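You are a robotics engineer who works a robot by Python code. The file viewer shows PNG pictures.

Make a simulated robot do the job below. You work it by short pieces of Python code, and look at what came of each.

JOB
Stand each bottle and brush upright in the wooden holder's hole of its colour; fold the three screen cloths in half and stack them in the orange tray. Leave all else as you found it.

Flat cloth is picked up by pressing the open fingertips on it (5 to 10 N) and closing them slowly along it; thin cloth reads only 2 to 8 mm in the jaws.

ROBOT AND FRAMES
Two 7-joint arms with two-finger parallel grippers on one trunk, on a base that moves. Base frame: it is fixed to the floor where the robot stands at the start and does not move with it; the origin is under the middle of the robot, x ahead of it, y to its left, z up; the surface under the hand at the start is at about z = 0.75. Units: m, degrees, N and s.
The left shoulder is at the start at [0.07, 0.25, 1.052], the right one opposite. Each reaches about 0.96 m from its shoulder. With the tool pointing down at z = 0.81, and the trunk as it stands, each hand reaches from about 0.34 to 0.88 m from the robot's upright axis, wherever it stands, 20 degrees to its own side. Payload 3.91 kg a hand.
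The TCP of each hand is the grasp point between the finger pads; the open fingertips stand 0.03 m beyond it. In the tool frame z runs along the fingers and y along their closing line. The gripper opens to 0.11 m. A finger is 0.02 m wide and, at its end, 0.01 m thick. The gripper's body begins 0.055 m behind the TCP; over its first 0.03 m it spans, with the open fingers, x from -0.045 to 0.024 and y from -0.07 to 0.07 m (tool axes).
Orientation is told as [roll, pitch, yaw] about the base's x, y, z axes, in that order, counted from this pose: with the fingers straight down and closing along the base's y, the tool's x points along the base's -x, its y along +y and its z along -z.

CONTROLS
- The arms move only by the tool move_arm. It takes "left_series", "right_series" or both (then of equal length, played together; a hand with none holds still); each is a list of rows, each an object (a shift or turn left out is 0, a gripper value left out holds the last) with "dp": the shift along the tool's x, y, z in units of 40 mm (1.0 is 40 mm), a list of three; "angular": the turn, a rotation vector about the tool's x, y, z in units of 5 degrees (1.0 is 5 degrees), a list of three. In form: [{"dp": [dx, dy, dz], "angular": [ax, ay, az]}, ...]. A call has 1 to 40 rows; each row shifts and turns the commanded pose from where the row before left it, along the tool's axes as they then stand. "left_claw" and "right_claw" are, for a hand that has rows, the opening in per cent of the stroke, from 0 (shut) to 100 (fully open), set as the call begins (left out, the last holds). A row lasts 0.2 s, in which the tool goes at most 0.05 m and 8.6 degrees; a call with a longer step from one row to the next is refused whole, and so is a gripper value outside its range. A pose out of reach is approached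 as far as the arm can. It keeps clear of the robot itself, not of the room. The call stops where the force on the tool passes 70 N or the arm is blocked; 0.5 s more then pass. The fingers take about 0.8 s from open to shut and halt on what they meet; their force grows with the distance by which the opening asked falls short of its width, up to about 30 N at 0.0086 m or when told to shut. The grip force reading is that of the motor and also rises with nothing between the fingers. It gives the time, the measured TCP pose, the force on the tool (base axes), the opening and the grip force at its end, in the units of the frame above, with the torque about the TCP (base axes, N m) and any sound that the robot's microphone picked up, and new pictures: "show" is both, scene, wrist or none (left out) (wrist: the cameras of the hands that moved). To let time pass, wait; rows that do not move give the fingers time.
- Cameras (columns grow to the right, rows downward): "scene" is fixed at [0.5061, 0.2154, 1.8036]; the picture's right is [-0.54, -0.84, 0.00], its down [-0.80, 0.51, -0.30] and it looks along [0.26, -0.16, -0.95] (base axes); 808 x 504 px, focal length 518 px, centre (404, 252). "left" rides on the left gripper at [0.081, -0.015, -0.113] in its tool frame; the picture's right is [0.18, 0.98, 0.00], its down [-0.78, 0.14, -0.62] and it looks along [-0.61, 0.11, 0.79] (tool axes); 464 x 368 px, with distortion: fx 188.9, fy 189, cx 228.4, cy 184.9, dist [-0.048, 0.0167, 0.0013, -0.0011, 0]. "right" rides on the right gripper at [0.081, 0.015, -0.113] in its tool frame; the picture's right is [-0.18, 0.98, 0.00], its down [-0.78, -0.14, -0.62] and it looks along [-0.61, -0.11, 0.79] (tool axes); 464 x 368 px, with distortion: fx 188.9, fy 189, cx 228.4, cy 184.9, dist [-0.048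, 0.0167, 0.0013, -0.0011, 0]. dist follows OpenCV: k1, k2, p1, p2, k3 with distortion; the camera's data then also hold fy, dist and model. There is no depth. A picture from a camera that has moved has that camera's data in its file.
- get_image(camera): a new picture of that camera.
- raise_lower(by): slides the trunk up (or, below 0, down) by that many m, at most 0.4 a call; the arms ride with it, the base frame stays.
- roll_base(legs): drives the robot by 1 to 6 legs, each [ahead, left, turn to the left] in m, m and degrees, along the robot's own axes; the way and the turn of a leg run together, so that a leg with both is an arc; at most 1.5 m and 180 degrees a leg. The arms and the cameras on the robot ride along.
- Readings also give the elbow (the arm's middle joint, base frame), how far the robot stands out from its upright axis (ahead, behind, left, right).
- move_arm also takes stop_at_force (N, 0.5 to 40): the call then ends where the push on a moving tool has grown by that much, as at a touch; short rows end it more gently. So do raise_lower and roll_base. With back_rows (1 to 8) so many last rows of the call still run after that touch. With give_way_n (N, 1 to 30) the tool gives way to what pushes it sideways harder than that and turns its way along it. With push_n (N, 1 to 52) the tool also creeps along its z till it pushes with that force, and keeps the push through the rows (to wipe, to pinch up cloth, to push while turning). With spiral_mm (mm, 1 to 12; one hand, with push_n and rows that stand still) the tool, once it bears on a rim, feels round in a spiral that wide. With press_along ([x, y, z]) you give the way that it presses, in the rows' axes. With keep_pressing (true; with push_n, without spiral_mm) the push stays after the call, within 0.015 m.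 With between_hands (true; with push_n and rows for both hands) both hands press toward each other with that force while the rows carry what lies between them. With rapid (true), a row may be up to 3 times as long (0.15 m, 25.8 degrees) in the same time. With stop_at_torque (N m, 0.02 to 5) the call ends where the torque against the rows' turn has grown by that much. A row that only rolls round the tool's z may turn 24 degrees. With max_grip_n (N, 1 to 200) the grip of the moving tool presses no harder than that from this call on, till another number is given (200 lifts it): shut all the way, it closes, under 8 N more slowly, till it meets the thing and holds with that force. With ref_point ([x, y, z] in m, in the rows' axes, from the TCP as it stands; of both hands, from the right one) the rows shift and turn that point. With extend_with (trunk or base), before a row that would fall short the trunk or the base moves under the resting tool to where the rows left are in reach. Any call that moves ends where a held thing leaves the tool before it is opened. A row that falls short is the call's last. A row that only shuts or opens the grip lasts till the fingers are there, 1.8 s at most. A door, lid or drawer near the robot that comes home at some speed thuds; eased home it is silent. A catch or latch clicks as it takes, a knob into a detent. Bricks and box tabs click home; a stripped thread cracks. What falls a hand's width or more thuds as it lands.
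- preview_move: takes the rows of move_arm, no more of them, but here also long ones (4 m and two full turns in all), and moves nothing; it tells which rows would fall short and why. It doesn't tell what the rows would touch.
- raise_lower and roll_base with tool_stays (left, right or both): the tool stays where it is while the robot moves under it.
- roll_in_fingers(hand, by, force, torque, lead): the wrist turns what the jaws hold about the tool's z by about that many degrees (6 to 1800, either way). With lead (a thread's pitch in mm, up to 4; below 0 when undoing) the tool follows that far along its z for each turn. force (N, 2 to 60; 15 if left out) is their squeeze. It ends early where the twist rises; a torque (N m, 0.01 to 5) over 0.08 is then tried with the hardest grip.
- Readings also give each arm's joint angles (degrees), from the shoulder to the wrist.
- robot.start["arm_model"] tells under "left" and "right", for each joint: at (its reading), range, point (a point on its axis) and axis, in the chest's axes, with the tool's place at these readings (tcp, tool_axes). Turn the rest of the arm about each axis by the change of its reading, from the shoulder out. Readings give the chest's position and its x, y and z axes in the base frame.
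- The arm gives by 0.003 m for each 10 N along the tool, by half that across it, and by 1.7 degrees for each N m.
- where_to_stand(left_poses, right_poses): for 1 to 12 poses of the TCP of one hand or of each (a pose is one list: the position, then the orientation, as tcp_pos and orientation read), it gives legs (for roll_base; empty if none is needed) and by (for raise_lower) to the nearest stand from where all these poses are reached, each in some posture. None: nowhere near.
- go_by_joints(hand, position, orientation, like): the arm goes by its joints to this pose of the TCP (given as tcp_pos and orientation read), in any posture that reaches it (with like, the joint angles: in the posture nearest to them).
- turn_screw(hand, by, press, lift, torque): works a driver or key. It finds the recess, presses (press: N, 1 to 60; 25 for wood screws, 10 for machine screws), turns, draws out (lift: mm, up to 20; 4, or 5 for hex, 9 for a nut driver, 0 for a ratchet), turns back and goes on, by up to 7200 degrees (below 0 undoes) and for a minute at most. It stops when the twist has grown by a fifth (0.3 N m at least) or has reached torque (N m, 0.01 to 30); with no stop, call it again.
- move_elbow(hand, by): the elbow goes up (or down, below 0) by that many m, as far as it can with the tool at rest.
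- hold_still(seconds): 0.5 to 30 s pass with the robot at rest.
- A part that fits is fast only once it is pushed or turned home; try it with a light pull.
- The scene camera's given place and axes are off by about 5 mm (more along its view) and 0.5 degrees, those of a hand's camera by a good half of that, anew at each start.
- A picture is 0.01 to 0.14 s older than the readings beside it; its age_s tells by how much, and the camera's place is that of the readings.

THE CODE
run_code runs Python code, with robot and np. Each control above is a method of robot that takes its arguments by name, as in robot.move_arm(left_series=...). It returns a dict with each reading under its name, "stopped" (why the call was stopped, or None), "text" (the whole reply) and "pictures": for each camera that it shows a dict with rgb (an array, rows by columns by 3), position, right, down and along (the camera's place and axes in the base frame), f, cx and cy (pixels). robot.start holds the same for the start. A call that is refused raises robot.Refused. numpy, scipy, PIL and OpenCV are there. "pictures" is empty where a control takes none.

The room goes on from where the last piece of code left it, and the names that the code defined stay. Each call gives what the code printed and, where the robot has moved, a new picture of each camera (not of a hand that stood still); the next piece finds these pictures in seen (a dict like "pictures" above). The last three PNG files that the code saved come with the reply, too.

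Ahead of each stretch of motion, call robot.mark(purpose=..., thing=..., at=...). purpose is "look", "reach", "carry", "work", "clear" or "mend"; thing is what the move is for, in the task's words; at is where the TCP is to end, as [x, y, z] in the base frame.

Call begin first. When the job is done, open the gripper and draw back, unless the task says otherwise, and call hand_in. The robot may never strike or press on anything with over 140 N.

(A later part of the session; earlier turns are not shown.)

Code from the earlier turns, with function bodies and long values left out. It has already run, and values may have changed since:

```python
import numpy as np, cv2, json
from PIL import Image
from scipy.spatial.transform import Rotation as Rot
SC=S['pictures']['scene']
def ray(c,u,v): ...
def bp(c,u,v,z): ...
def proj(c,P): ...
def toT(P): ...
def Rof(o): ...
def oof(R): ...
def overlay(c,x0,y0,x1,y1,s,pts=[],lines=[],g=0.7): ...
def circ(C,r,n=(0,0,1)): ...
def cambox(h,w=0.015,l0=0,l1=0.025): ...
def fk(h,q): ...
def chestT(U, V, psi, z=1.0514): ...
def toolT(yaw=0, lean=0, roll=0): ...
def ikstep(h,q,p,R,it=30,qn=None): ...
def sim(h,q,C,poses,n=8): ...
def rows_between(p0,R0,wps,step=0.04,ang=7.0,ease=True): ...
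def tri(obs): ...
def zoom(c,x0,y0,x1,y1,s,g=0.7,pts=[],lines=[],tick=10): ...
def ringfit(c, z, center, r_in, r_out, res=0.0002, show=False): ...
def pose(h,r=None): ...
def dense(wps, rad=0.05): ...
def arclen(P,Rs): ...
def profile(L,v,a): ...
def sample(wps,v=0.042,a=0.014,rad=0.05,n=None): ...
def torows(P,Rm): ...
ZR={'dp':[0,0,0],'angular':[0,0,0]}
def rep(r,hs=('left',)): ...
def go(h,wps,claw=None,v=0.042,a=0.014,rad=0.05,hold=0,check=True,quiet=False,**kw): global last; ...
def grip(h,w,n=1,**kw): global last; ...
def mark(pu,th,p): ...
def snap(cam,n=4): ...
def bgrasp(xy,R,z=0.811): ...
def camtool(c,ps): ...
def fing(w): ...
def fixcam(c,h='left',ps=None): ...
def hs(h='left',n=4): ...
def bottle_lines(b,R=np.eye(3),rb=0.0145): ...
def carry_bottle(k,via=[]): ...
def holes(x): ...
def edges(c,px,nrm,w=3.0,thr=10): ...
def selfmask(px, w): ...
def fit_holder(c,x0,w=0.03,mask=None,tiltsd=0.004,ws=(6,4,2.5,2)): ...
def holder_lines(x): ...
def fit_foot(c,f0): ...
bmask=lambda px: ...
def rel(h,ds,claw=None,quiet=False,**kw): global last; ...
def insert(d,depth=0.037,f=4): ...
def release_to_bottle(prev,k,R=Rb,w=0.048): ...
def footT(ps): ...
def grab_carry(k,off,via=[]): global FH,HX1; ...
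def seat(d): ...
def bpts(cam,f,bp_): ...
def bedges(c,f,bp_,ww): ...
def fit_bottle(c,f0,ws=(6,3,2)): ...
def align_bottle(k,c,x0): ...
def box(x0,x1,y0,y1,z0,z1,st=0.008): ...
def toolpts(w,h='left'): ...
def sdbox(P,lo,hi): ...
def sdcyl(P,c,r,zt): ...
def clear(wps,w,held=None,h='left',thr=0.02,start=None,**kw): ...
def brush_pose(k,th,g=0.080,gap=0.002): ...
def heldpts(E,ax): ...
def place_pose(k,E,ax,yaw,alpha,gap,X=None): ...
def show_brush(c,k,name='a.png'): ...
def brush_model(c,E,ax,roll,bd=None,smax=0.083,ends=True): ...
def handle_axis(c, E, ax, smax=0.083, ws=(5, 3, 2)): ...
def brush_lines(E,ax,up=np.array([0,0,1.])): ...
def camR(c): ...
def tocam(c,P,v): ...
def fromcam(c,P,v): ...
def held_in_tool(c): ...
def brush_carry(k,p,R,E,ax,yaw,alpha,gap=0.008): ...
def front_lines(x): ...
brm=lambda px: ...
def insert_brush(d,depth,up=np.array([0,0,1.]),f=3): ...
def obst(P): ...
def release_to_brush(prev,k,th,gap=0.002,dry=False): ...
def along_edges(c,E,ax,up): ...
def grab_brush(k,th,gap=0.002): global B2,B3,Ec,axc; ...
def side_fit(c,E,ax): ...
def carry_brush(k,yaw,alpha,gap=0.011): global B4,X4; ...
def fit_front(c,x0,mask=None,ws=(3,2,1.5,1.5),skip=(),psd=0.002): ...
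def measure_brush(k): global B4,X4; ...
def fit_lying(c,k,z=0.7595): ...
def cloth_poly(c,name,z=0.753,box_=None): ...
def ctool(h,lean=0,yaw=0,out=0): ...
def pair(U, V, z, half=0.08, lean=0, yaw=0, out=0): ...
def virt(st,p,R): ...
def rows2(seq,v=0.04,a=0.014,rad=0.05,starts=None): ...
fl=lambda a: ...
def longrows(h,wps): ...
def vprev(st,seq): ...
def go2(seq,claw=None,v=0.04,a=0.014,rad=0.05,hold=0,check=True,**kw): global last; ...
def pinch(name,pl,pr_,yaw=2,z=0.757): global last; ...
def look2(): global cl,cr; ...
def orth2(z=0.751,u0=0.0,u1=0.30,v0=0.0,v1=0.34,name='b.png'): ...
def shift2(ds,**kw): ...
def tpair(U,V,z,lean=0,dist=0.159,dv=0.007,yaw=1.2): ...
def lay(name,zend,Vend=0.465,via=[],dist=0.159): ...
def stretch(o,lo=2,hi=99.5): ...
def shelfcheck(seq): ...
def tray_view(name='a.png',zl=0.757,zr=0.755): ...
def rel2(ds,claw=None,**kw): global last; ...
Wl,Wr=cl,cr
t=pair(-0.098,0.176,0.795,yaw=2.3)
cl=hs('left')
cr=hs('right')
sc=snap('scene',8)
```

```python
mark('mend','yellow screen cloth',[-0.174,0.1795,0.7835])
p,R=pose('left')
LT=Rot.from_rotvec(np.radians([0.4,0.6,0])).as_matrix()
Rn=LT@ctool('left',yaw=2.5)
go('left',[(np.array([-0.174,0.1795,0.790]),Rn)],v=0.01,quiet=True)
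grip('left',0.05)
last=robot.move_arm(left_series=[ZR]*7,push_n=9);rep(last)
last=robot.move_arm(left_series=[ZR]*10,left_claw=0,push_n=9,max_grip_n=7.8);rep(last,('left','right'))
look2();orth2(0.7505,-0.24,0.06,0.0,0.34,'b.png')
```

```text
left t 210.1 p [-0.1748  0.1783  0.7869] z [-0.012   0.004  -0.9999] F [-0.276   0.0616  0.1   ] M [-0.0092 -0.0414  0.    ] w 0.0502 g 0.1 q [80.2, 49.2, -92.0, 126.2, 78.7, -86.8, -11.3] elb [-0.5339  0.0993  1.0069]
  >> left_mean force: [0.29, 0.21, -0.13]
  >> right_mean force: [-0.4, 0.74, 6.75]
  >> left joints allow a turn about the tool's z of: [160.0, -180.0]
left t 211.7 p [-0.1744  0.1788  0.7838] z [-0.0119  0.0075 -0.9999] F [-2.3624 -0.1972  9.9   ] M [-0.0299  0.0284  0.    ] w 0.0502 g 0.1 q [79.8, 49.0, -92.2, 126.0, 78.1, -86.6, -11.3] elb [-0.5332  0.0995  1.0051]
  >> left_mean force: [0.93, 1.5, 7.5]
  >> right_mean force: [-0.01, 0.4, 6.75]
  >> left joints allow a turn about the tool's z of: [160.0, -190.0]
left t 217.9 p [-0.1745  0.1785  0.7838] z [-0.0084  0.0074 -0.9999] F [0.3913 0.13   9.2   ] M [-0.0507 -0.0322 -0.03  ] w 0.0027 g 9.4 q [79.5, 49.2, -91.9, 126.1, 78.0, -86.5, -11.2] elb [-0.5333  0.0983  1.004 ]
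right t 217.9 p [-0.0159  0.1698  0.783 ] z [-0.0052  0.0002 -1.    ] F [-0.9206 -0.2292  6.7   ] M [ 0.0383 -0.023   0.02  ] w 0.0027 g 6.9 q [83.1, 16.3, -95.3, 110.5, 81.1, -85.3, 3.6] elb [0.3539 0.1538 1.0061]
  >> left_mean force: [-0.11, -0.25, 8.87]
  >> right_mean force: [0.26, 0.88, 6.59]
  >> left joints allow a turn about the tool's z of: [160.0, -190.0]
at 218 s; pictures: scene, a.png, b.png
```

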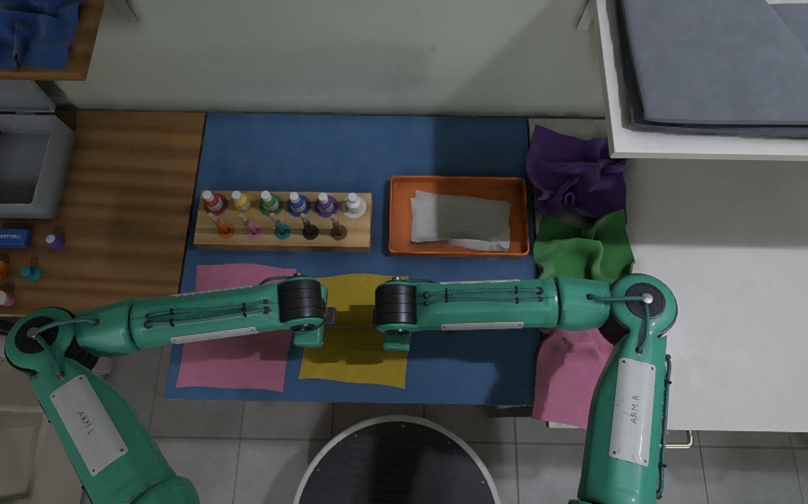

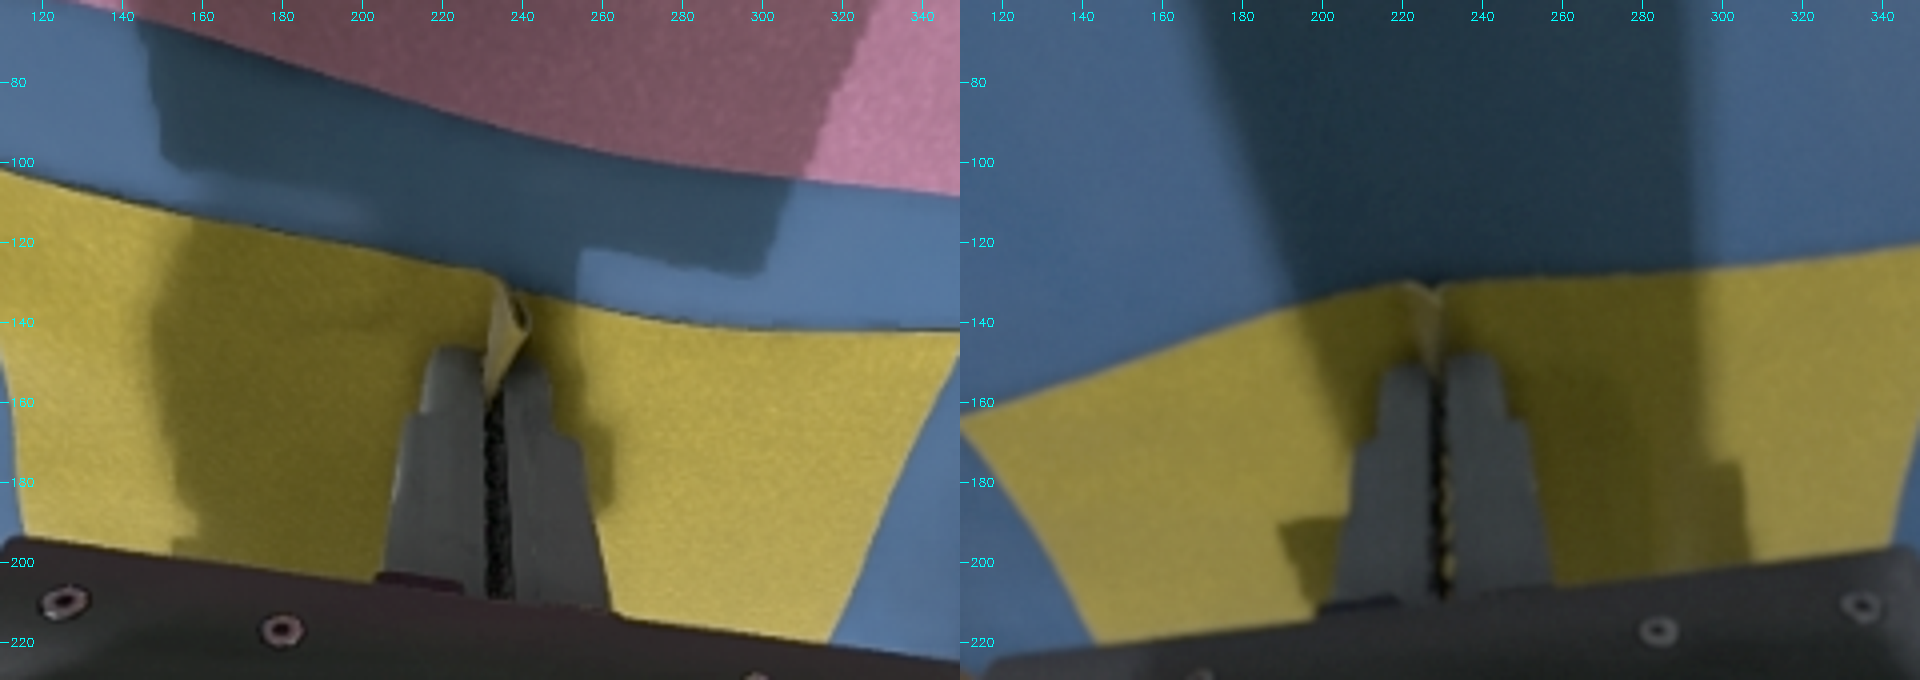

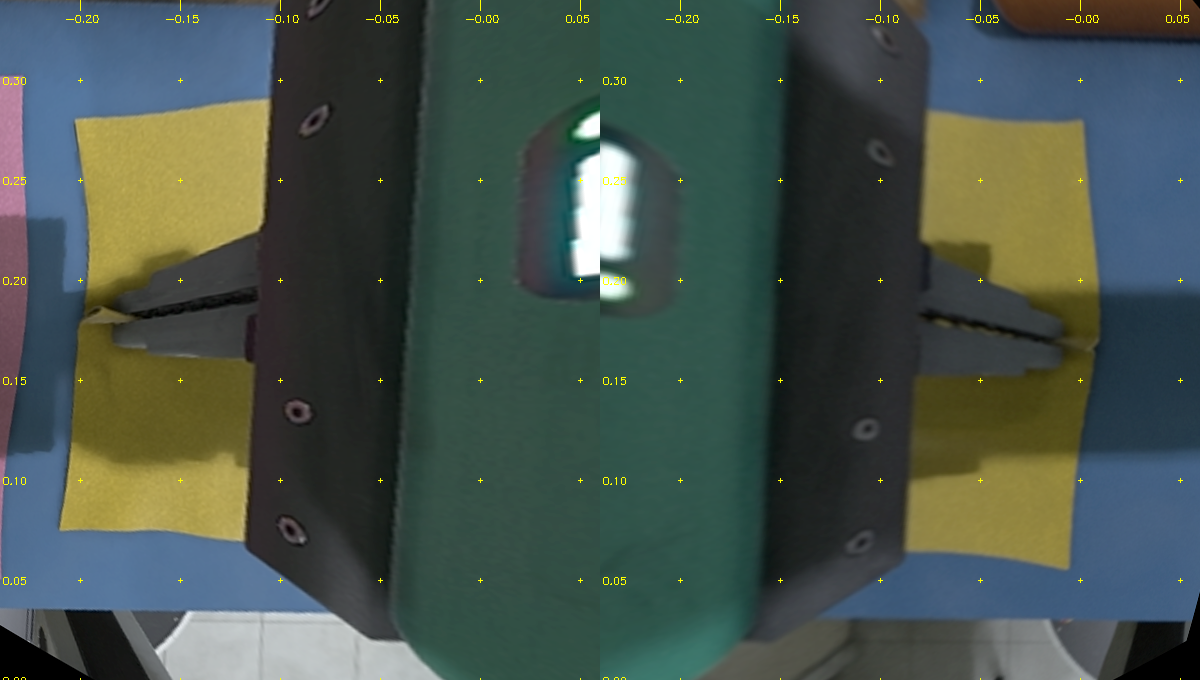

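```python
def lift_over(name,dist,vias):
    global last
    last=robot.move_arm(left_series=[ZR]*2,right_series=[ZR]*2,left_claw=0,right_claw=0,max_grip_n=25);rep(last,('left','right'))
    P={h:pose(h) for h in('left','right')}
    up={h:(P[h][0]+np.array([0.0008 if h=='left' else -0.0008,0,0.135]),P[h][1]) for h in P}
    mark('work',name+' screen cloth',up['left'][0]);go2([up],v=0.018,a=0.005)
    assert min(last['left_gripper_width'],last['right_gripper_width'])>0.001
    seq=vias+[tpair(0.111,0.40,0.912,35,dist),tpair(0.111,0.528,0.907,45,dist)]
    shelfcheck(seq)
    mark('carry',name+' screen cloth',tpair(0.111,0.369,0.778,45,dist)['left'][0])
    go2(seq,v=0.03,a=0.005,rad=0.07)
    look2()
shelfcheck([tpair(0.07,0.22,0.905,12,0.157),tpair(0.111,0.40,0.912,35,0.157),tpair(0.111,0.528,0.907,45,0.157),tpair(0.111,0.369,0.778,45,0.157)])
seq=[tpair(-0.095,0.175,0.89),tpair(0.07,0.22,0.905,12,0.157),tpair(0.111,0.40,0.912,35,0.157),tpair(0.111,0.528,0.907,45,0.157),tpair(0.111,0.369,0.778,45,0.157)]
print(robot.preview_move(**{h+'_series':longrows(h,[s[h] for s in seq]) for h in('left','right')})['text'])
for h in('left','right'): clear([s[h] for s in seq[1:]],0.016,h=h,start=seq[0][h],thr=0.03) if False else None
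_o2=obst
def obst(P):
    o=_o2(P);o['tray']=np.minimum(sdbox(P,[-0.035,0.322,0.7],[0.262,0.329,0.782]),sdbox(P,[-0.035,0.494,0.7],[0.262,0.502,0.782]));return o
for h in('left','right'): clear([s[h] for s in seq[1:]],0.016,h=h,start=seq[0][h],thr=0.04)
```

```text
shelf clearance (np.float64(0.045), array([0.1891, 0.4712, 0.93  ]), array([0.4663, 0.1001, 1.0678]))
every row is in reach
clearance {('fing', 'table'): (0.0123, 0.99), ('fing', 'tray'): (0.002, 0.99)}
clearance {('fing', 'table'): (0.0123, 0.99), ('fing', 'tray'): (0.0002, 0.99)}
at 218 s; pictures: scene
```

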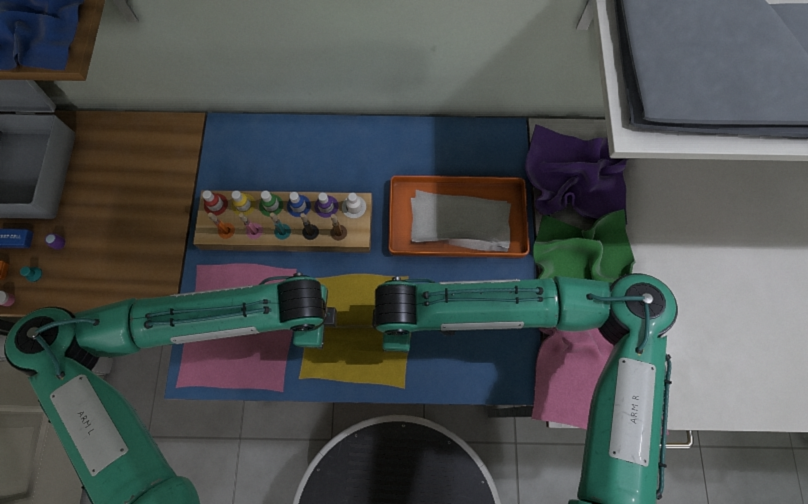

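```python
for z in(0.775,0.78,0.785,0.79):
    print(z,[np.round(toT(bp(Wl,u,v,z))[:2],4) for u,v in[(212.5,100),(361,125),(300,77.5)]],[np.round(toT(bp(Wr,u,v,z))[:2],4) for u,v in[(244,110),(111,145),(160,88.5)]],np.round(toT(bp(SC,410,251.5,z))[1]-toT(bp(SC,410,175.7,z))[1],4))
Image.fromarray(np.hstack([zoom(Wl,190,50,390,220,4,0.9,tick=20),zoom(Wr,80,50,280,220,4,0.6,tick=20)])).save('b.png')
lift_over('yellow',0.157,[tpair(0.07,0.22,0.905,12,0.157)])
```

```text
0.775 [array([-0.0059,  0.3285]), array([0.0039, 0.5157]), array([-0.0343,  0.4085])] [array([0.2185, 0.3221]), array([0.1974, 0.5027]), array([0.2495, 0.4002])] -0.1741
0.78 [array([-0.0072,  0.3274]), array([0.0024, 0.5093]), array([-0.0348,  0.4052])] [array([0.22  , 0.3209]), array([0.1995, 0.4964]), array([0.2501, 0.3969])] -0.1732
0.785 [array([-0.0084,  0.3263]), array([0.0008, 0.5028]), array([-0.0352,  0.4018])] [array([0.2215, 0.3198]), array([0.2016, 0.4902]), array([0.2508, 0.3935])] -0.1724
0.79 [array([-0.0097,  0.3253]), array([-0.0008,  0.4964]), array([-0.0357,  0.3985])] [array([0.223 , 0.3187]), array([0.2037, 0.4839]), array([0.2514, 0.3902])] -0.1715
left t 218.6 p [-0.1745  0.1785  0.7838] z [-0.0066  0.009  -0.9999] F [0.5829 0.0148 9.3   ] M [-0.0752 -0.0122 -0.02  ] w 0.0023 g 30.2 q [79.5, 49.3, -91.9, 126.1, 77.9, -86.4, -11.3] elb [-0.5343  0.098   1.0041]
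right t 218.6 p [-0.0159  0.1697  0.783 ] z [-0.007   0.0003 -1.    ] F [-1.0586 -0.1984  6.5   ] M [ 0.0245 -0.02    0.01  ] w 0.0023 g 30.4 q [83.1, 16.3, -95.3, 110.5, 81.0, -85.2, 3.6] elb [0.3551 0.1541 1.0061]
  >> left_mean force: [-0.2, -0.35, 9.34]
  >> right_mean force: [0.3, 0.9, 6.46]
  >> left joints allow a turn about the tool's z of: [160.0, -190.0]
  >> right joints allow a turn about the tool's z of: [180.0, -170.0]
left t 221.2 p [-0.1732  0.1792  0.9155] z [-0.0067  0.0073 -1.    ] F [-0.2144  0.3377 -0.2   ] M [-0.0507 -0.0322 -0.02  ] w 0.0023 g 30.2 q [91.9, 49.0, -83.0, 127.0, 95.4, -96.3, -10.3] elb [-0.5331  0.1032  1.067 ]
right t 221.2 p [-0.0174  0.1704  0.9153] z [-0.0036 -0.0016 -1.    ] F [ 0.1072 -0.1688  0.1   ] M [ 0.036  -0.0008  0.01  ] w 0.0023 g 30.6 q [93.3, 16.1, -85.3, 111.2, 94.9, -93.8, 4.0] elb [0.3534 0.1567 1.0791]
  >> left joints allow a turn about the tool's z of: [160.0, -180.0]
  >> right joints allow a turn about the tool's z of: [170.0, -170.0]
shelf clearance (np.float64(0.045), array([0.1891, 0.4759, 0.9301]), array([0.4649, 0.1025, 1.0597]))
left t 226.7 p [0.0326 0.5098 0.9262] z [ 0.0071  0.7046 -0.7096] F [-0.5509  1.4271 -0.5   ] M [-0.1596 -0.0658 -0.08  ] w 0.0023 g 30.0 q [93.7, 12.2, -94.3, 75.2, 51.3, -71.4, -16.1] elb [-0.3008  0.2057  1.0791]
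right t 226.7 p [0.1894 0.5017 0.9275] z [ 0.0195  0.7068 -0.7071] F [ 0.2452 -0.1996  0.2   ] M [-0.0468  0.0177  0.05  ] w 0.0023 g 29.9 q [90.6, 32.2, -89.3, 86.1, 52.3, -64.7, -30.1] elb [0.4552 0.11   1.0592]
  >> left joints allow a turn about the tool's z of: [170.0, -240.0]
  >> right joints allow a turn about the tool's z of: [270.0, -160.0]
at 227 s; pictures: scene, right, left, b.png, a.png
```

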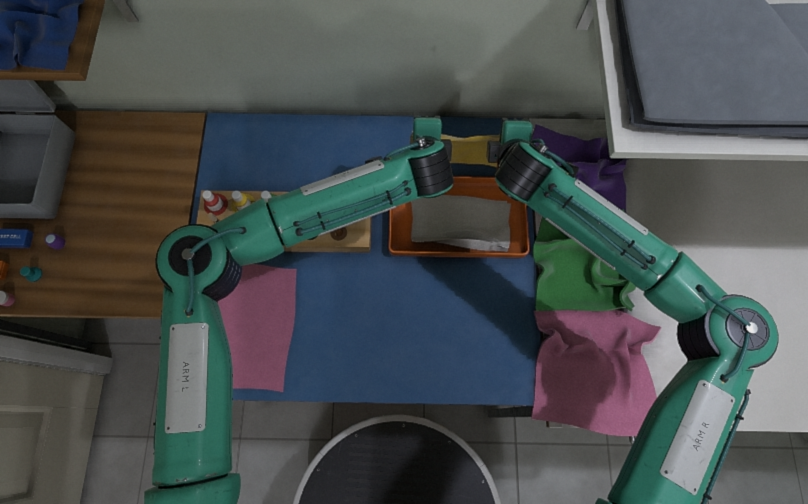

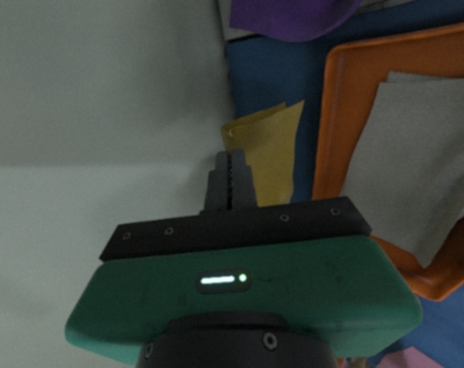

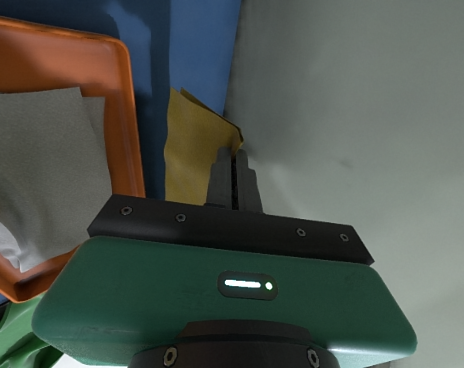

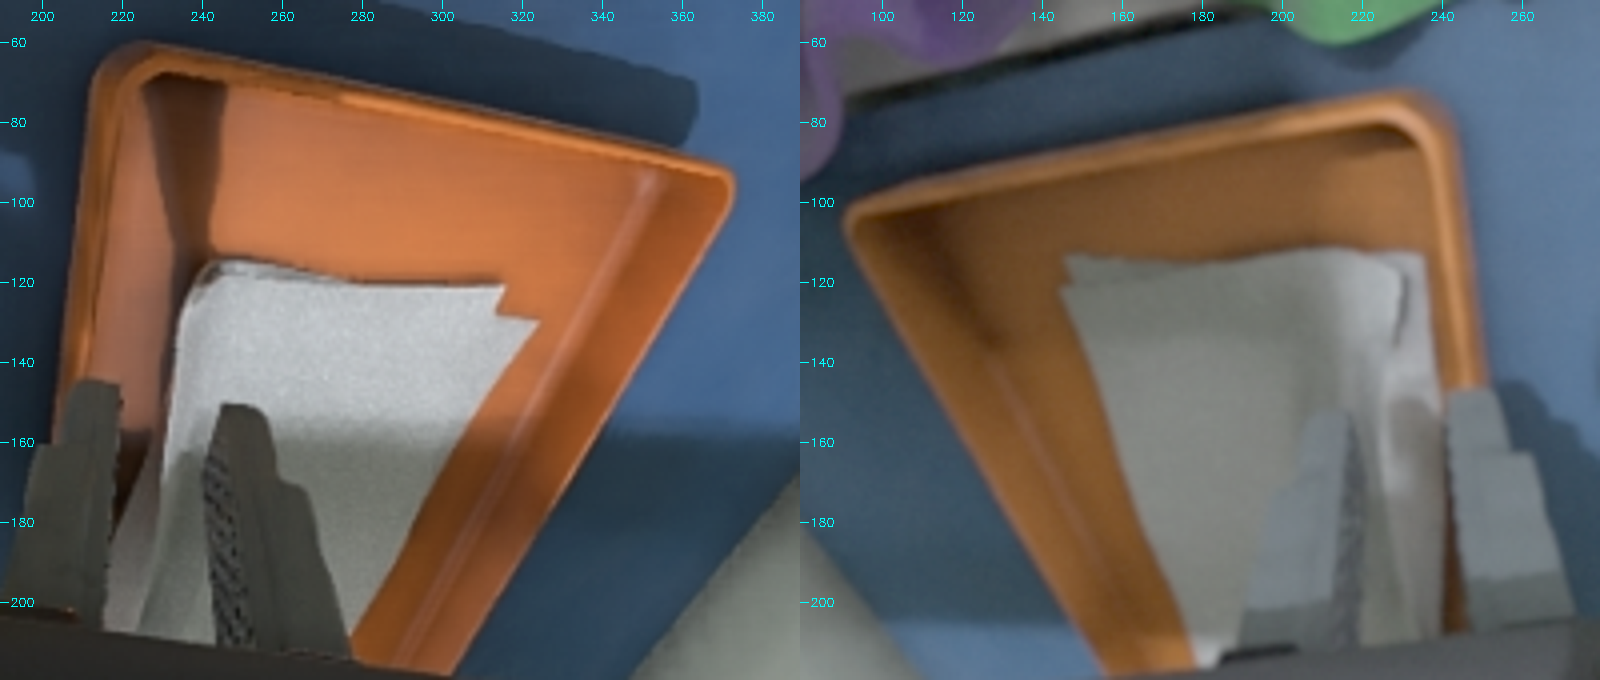

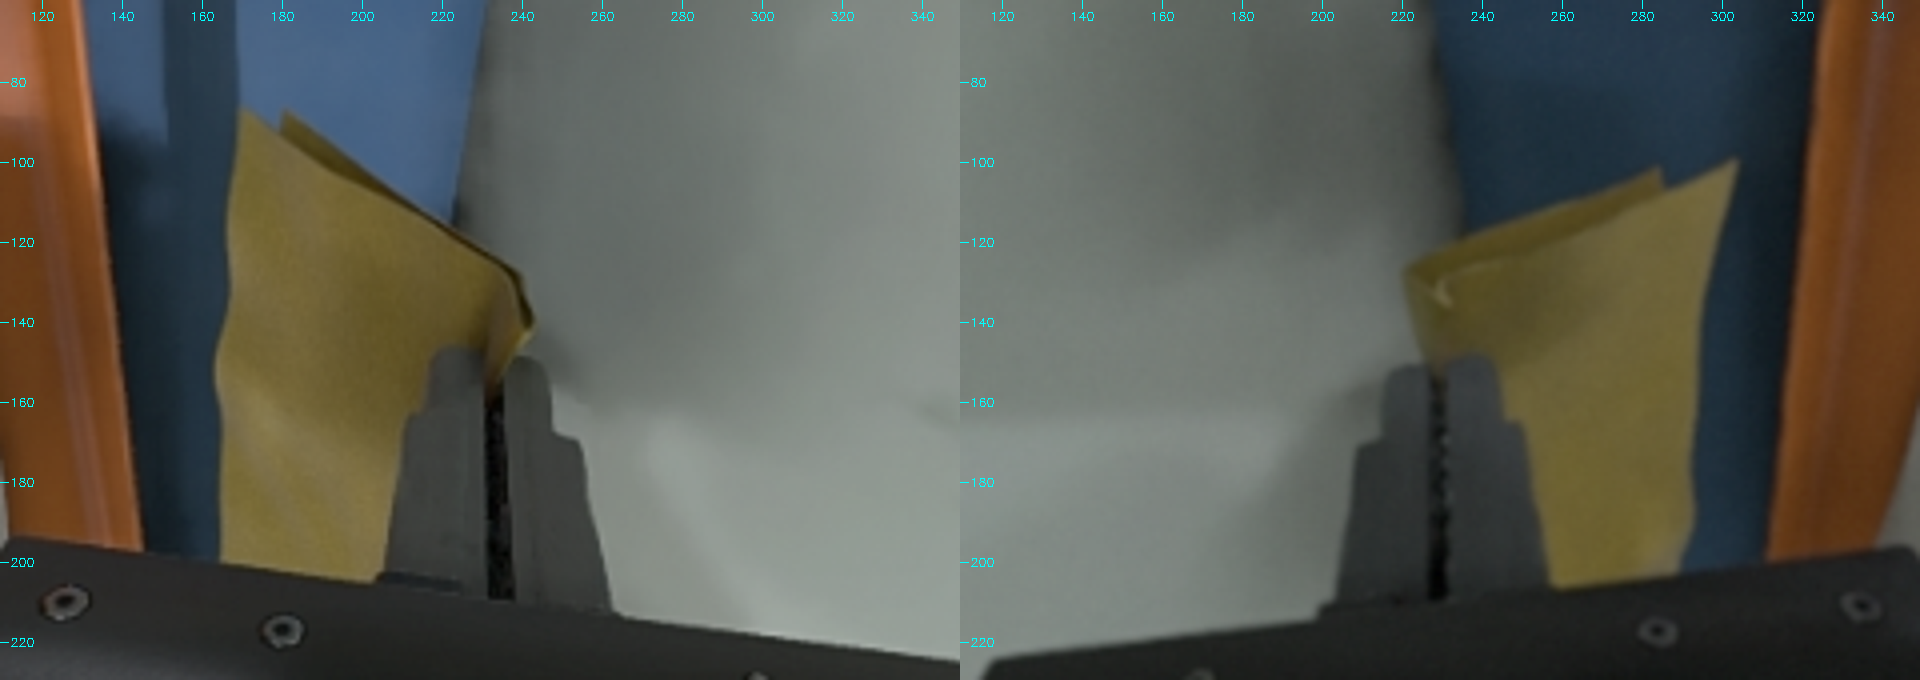

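```python
def lay_back(dist,zend,Vend=0.369):
    global cl,cr
    seq=[tpair(0.111,0.512,0.868,45,dist),tpair(0.111,0.45,0.828,45,dist),tpair(0.111,0.395,zend+0.010,45,dist),tpair(0.111,Vend,zend,44,dist)]
    go2(seq,v=0.016,a=0.005,rad=0.03)
    cl=hs('left',6);cr=hs('right',6);tray_view('b.png',0.763,0.761);look2();zoom(snap('scene'),370,140,570,290,6,0.7).save('c.png')
lay_back(0.157,0.784)
```

```text
left t 230.7 p [0.0317 0.3513 0.805 ] z [ 0.0168  0.697  -0.7169] F [-0.4128  1.3963 -0.5   ] M [-0.1534 -0.0382 -0.06  ] w 0.0023 g 30.5 q [85.6, 17.0, -101.6, 102.8, 37.8, -81.3, 7.8] elb [-0.3353  0.2004  1.02  ]
right t 230.7 p [0.1894 0.3453 0.8059] z [ 0.0131  0.6895 -0.7242] F [ 0.3297 -0.146   0.4   ] M [-0.0659  0.0292  0.06  ] w 0.0023 g 30.2 q [79.8, 43.8, -94.7, 114.3, 34.8, -70.0, -10.3] elb [0.5173 0.0536 0.9991]
  >> left joints allow a turn about the tool's z of: [210.0, -230.0]
  >> right joints allow a turn about the tool's z of: [260.0, -200.0]
at 231 s; pictures: scene, right, left, b.png, a.png, c.png
```

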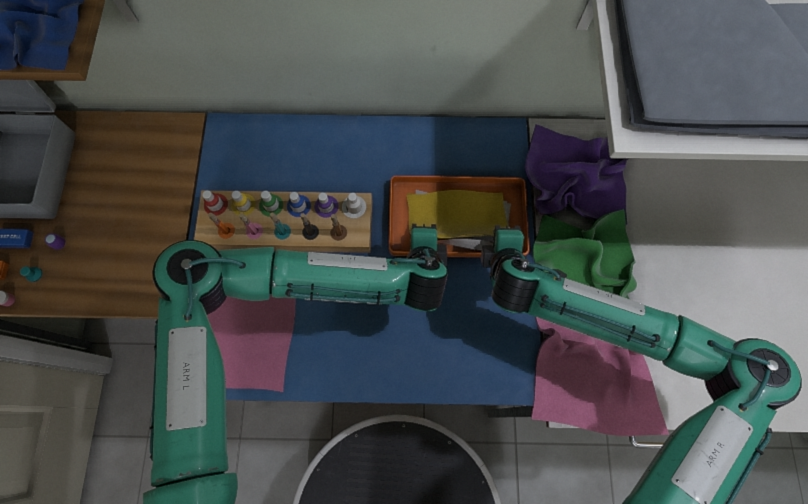

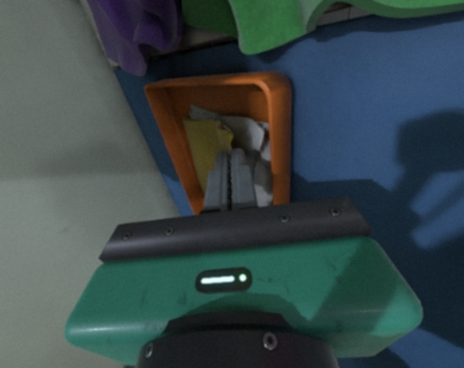

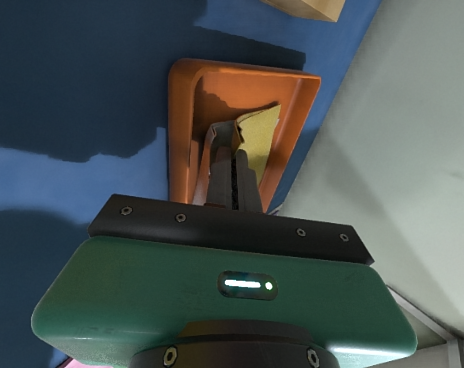

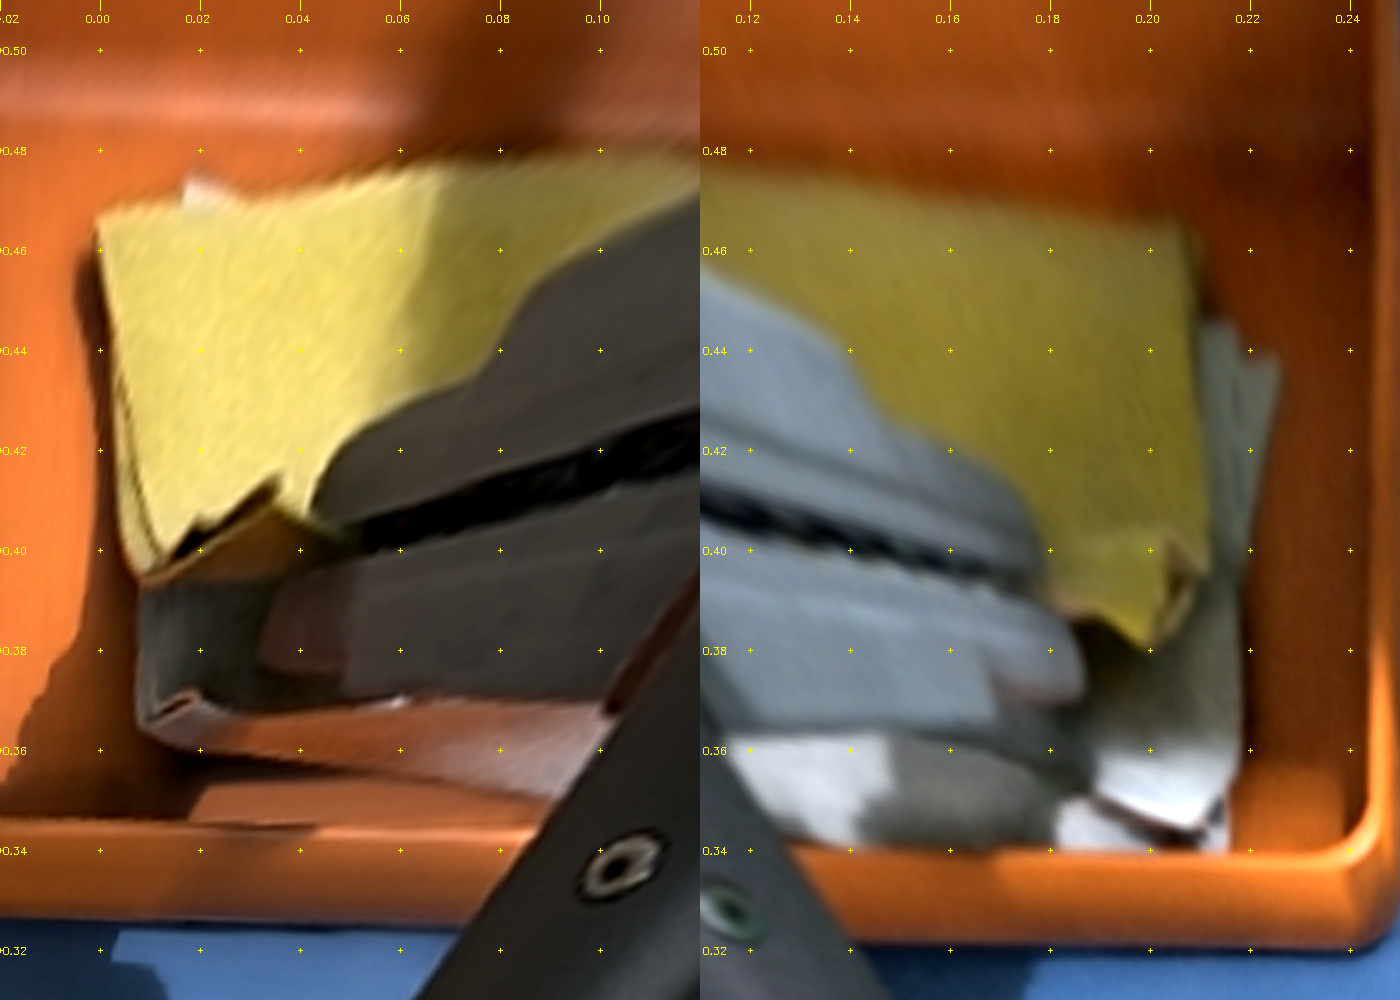

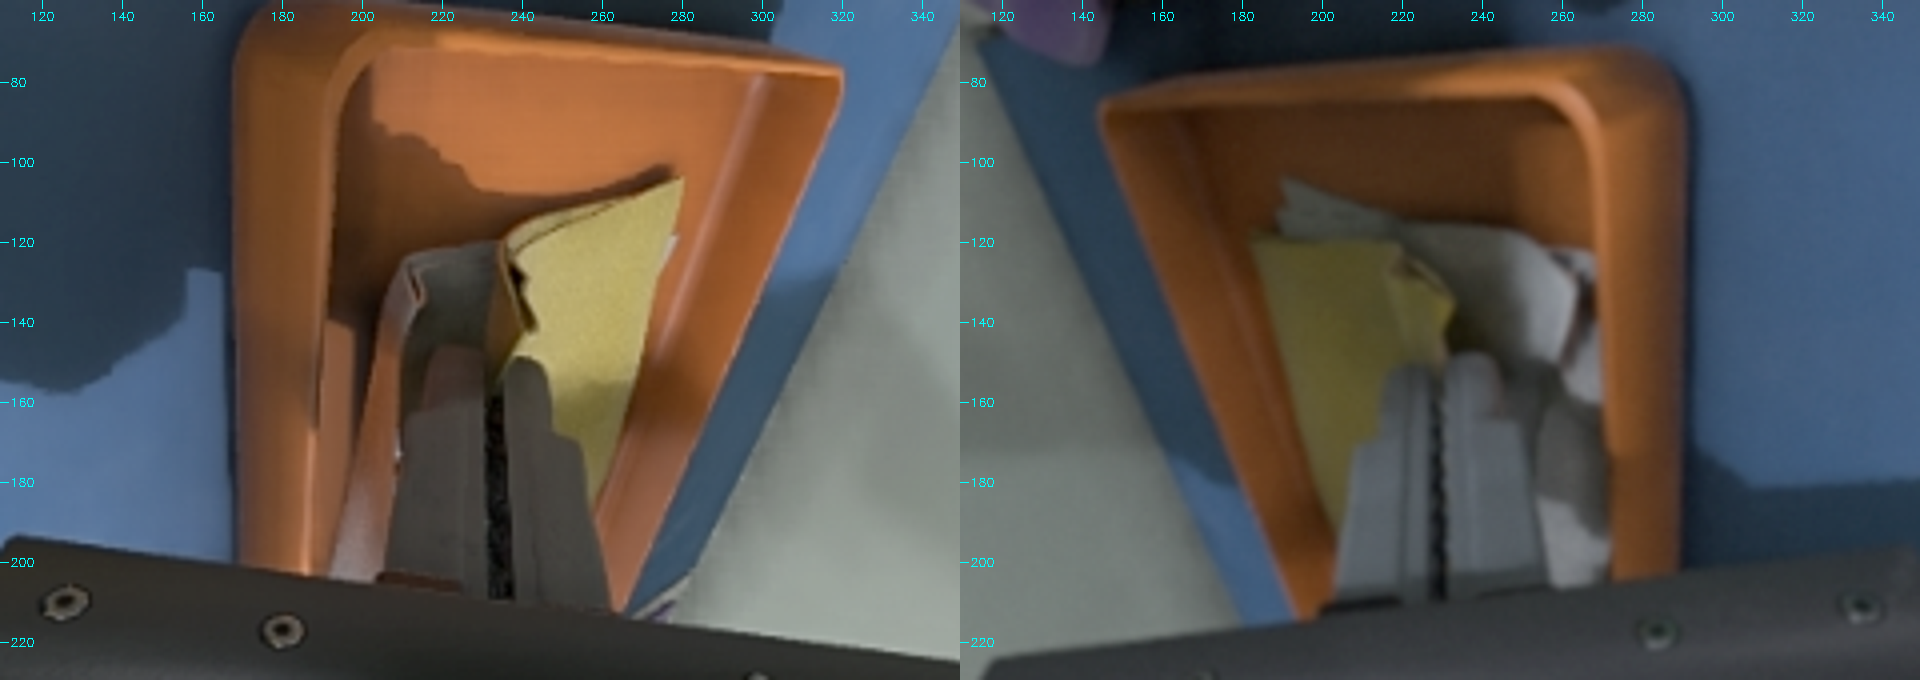

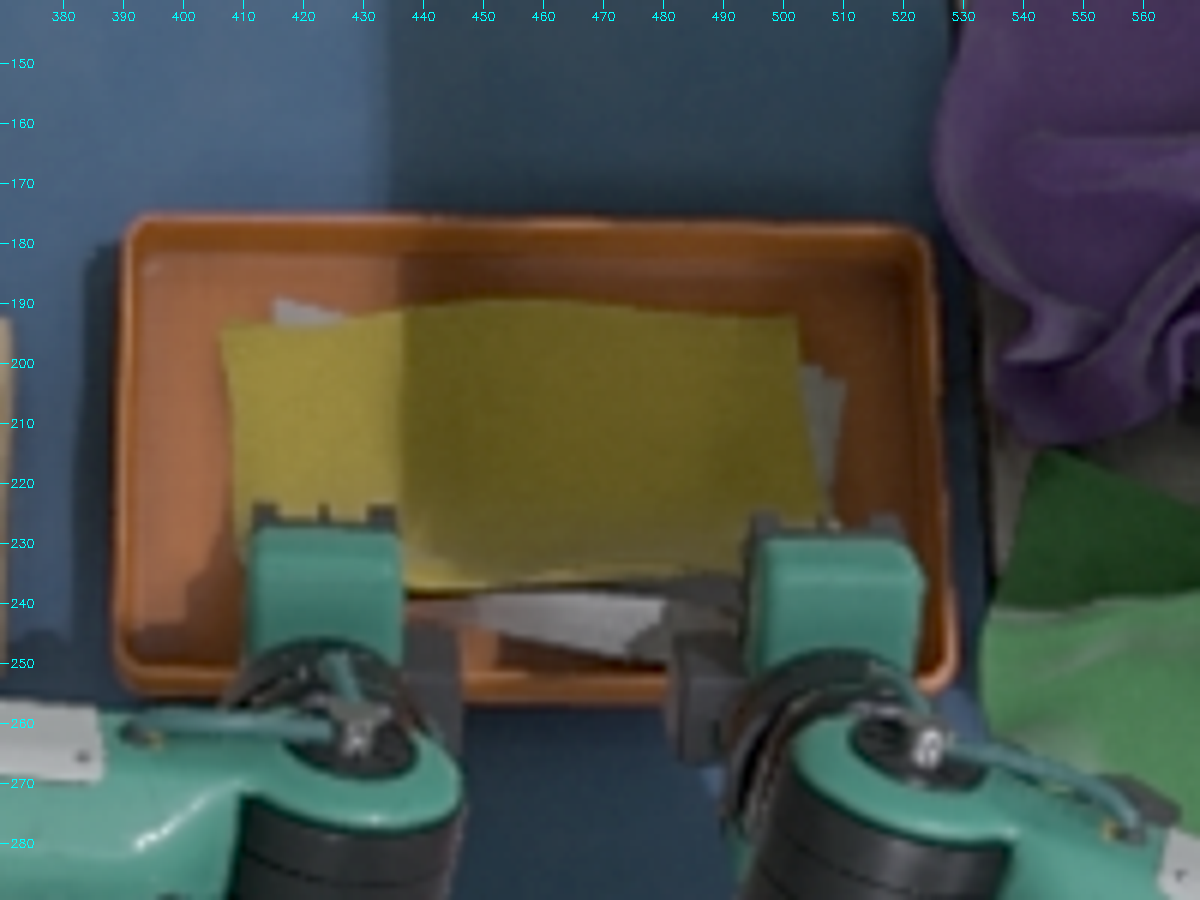

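```python
def release_cloth(name,press=True):
    global cl,cr
    if press: rel2([[0,-0.0015,-0.003],[0,-0.0015,-0.003],[0,-0.001,-0.003]],stop_at_force=4)
    mark('clear',name+' screen cloth',pose('left')[0]+[0,-0.05,0.06])
    rel2([[0,0.002,0.002],[0,0.002,0.003],[0,0,0],[0,-0.003,0.004],[0,-0.006,0.007],[0,-0.009,0.010],[0,-0.013,0.015],[0,-0.016,0.018]],claw=0.015)
    cl=hs('left',6);cr=hs('right',6);look2();zoom(snap('scene',8),380,165,540,265,9,0.7).save('c.png')
release_cloth('yellow')
```

```text
left t 231.9 p [0.0316 0.3474 0.7959] z [ 0.0168  0.697  -0.7169] F [-0.5589  1.0666 -0.6   ] M [-0.1151 -0.0612 -0.07  ] w 0.0023 g 30.3 q [84.7, 16.9, -102.1, 103.0, 36.8, -81.3, 8.5] elb [-0.3339  0.2002  1.014 ]
right t 231.9 p [0.1892 0.3405 0.7972] z [ 0.0119  0.6946 -0.7193] F [ 0.0228 -0.2224  0.4   ] M [-0.036   0.0008  0.03  ] w 0.0023 g 29.6 q [78.7, 44.0, -95.0, 114.8, 33.1, -69.9, -9.3] elb [0.5183 0.0518 0.993 ]
  >> left joints allow a turn about the tool's z of: [210.0, -230.0]
  >> right joints allow a turn about the tool's z of: [260.0, -200.0]
left t 234.2 p [0.0312 0.3049 0.855 ] z [ 0.018   0.6957 -0.7181] F [-0.7197  1.3199 -0.3   ] M [-0.132 -0.072 -0.08 ] w 0.0152 g 0.0 q [88.6, 17.7, -97.9, 111.6, 41.7, -89.4, 9.9] elb [-0.3395  0.2014  1.0419]
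right t 234.2 p [0.1898 0.2984 0.8561] z [ 0.0119  0.6946 -0.7193] F [ 0.4141 -0.0924  0.3   ] M [-0.0299  0.0284  0.06  ] w 0.0152 g 0.1 q [82.8, 47.4, -91.8, 124.4, 38.3, -77.1, -9.1] elb [0.535  0.0389 1.0179]
  >> left joints allow a turn about the tool's z of: [220.0, -230.0]
  >> right joints allow a turn about the tool's z of: [260.0, -200.0]
at 234 s; pictures: scene, right, left, a.png, c.png
```

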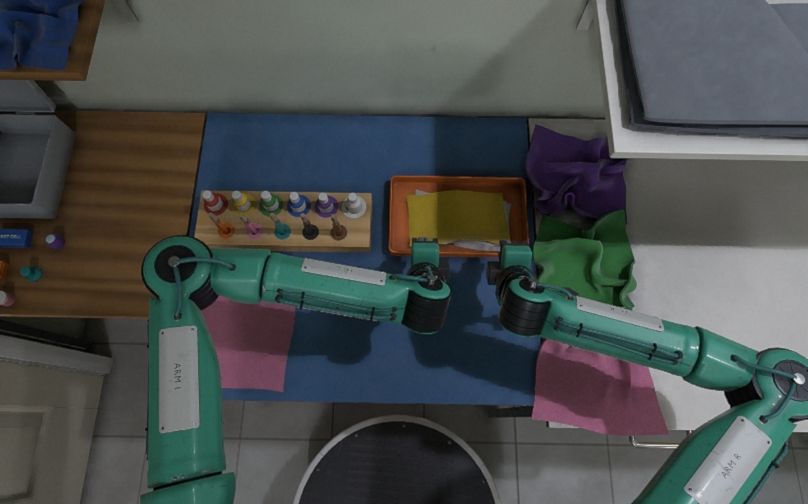

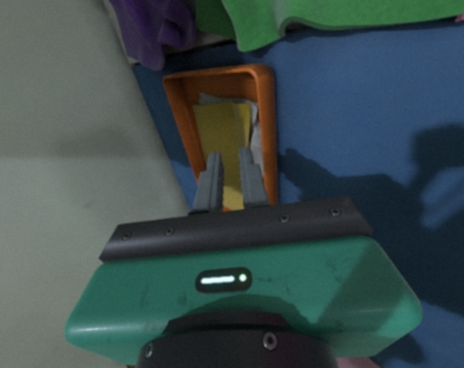

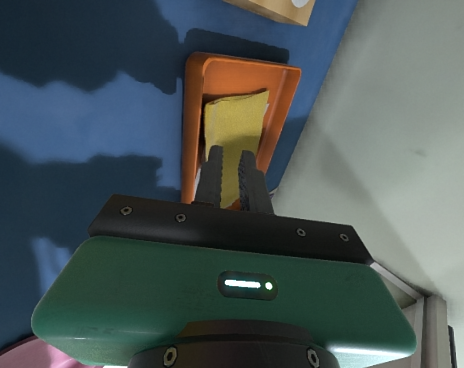

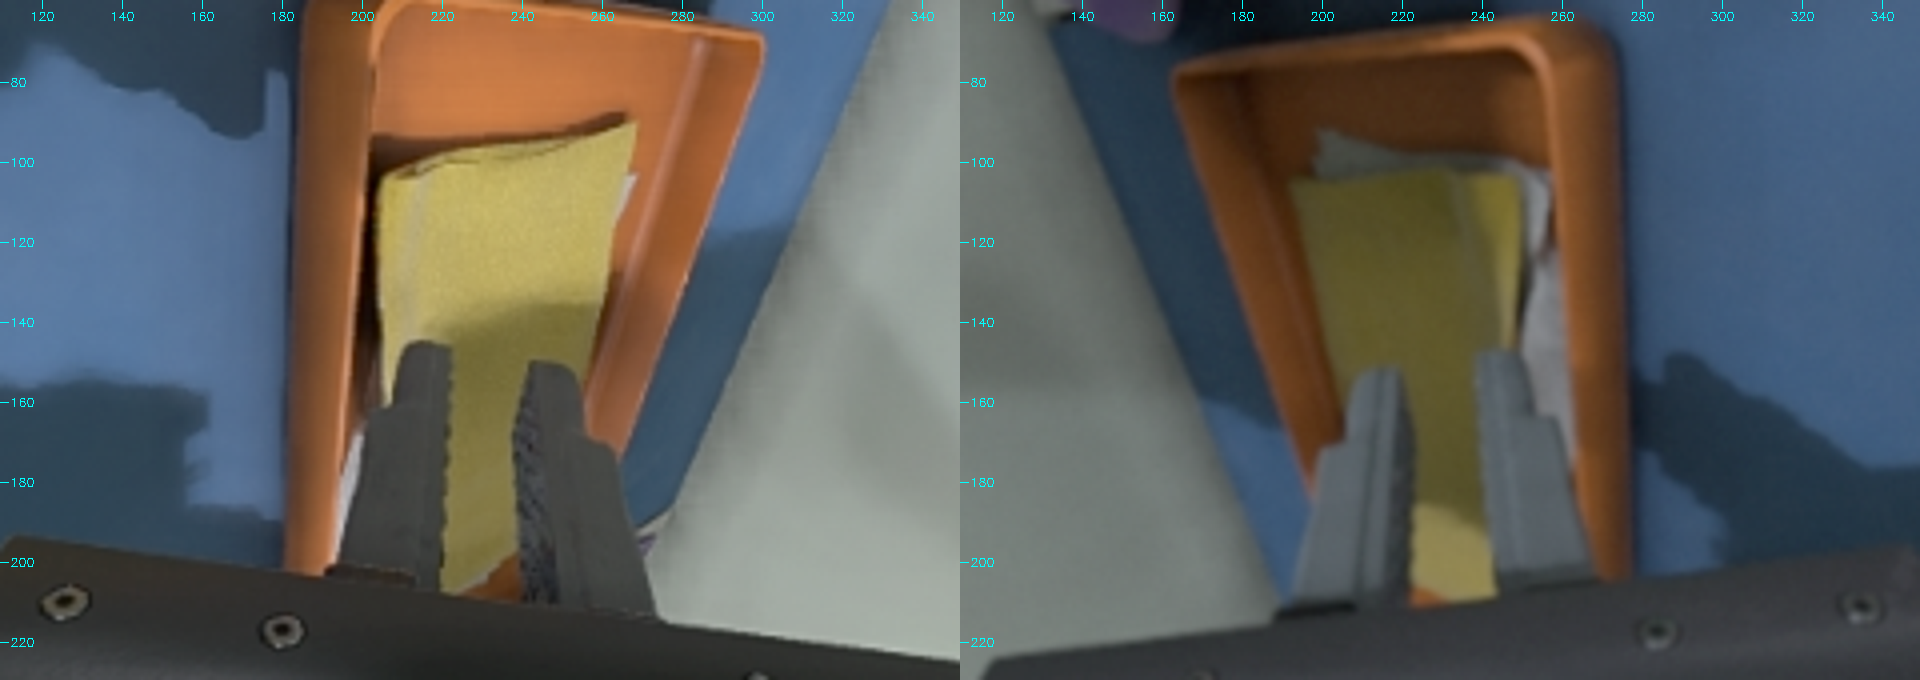

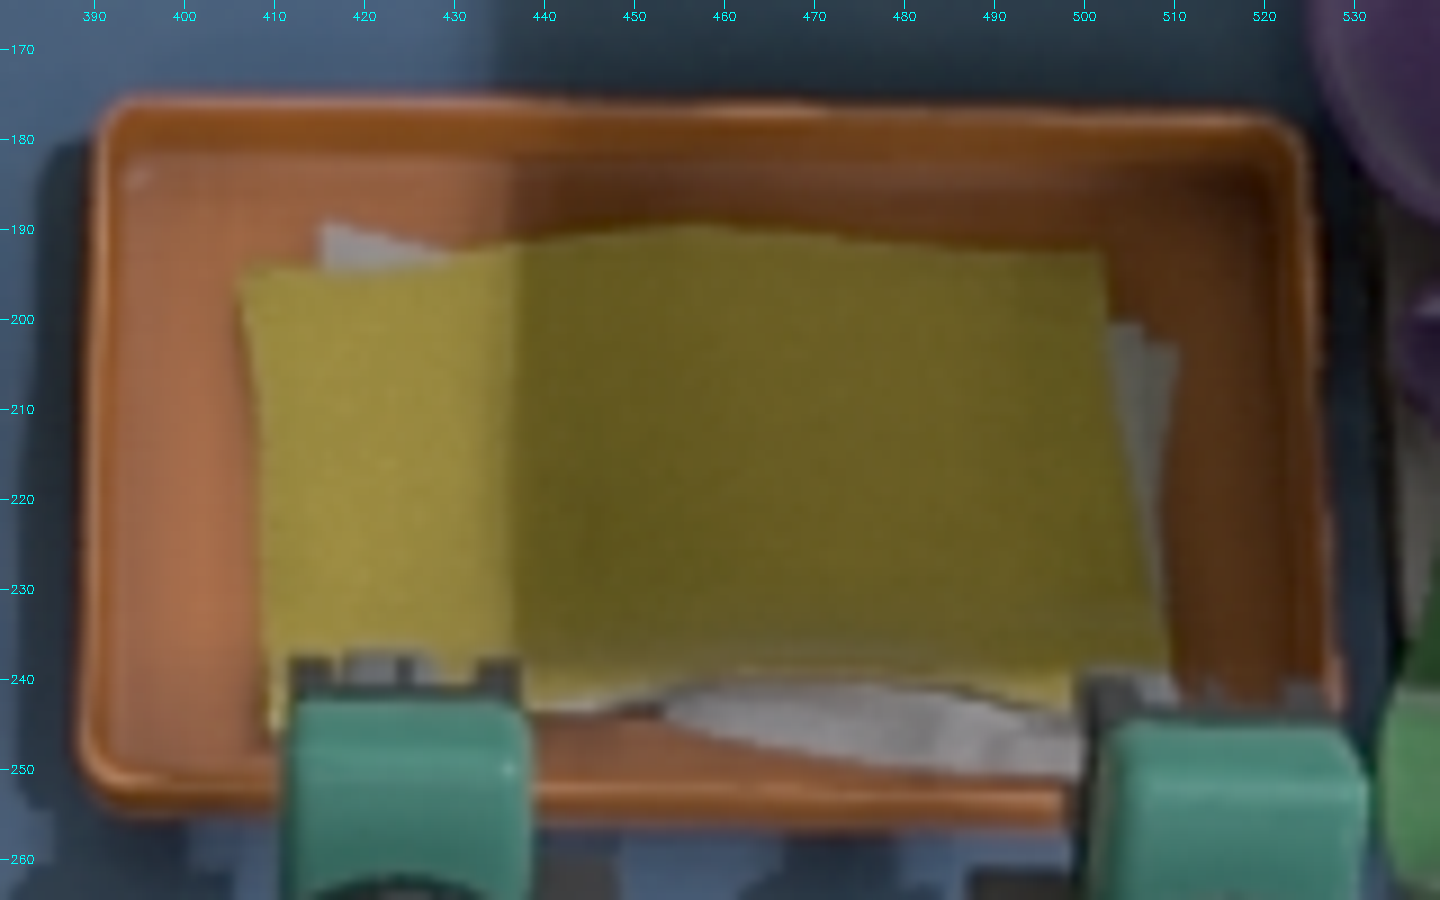

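```python
t=pair(-0.337,0.180,0.795,yaw=2.5);t['left']=(t['left'][0],LT@t['left'][1])
seq=[pair(0.05,0.23,0.85,yaw=2,lean=22),pair(-0.29,0.185,0.835,yaw=2.5),t]
clear([s['left'] for s in seq],0.05,thr=0.04)
mark('reach','pink screen cloth',t['left'][0]-[0,0,0.04])
go2(seq,claw=0.05)
cl=hs('left');cr=hs('right')
orth2(0.7505,-0.48,-0.18,0.0,0.34,'a.png')
zoom(snap('scene',8),380,165,540,265,9,0.7).save('b.png')
```

```text
clearance {('fing', 'tray'): (0.0343, 0.0)}
left t 238.4 p [-0.4163  0.1828  0.8241] z [-0.0068  0.0038 -1.    ] F [-0.2452  0.1996 -0.3   ] M [-0.0368 -0.0352 -0.01  ] w 0.0502 g 0.0 q [82.5, 83.6, -88.5, 123.3, 85.4, -85.6, -48.6] elb [-0.6528 -0.1019  1.047 ]
right t 238.4 p [-0.2574  0.1779  0.8258] z [-0.0034  0.0019 -1.    ] F [-0.1152 -0.1916  0.3   ] M [ 0.0245 -0.02    0.01  ] w 0.0502 g 0.1 q [82.2, -18.5, -87.9, 75.5, 81.4, -92.3, 2.3] elb [0.1151 0.1535 1.0051]
  >> left joints allow a turn about the tool's z of: [120.0, -220.0]
  >> right joints allow a turn about the tool's z of: [170.0, -170.0]
at 238 s; pictures: scene, right, left, a.png, b.png
```

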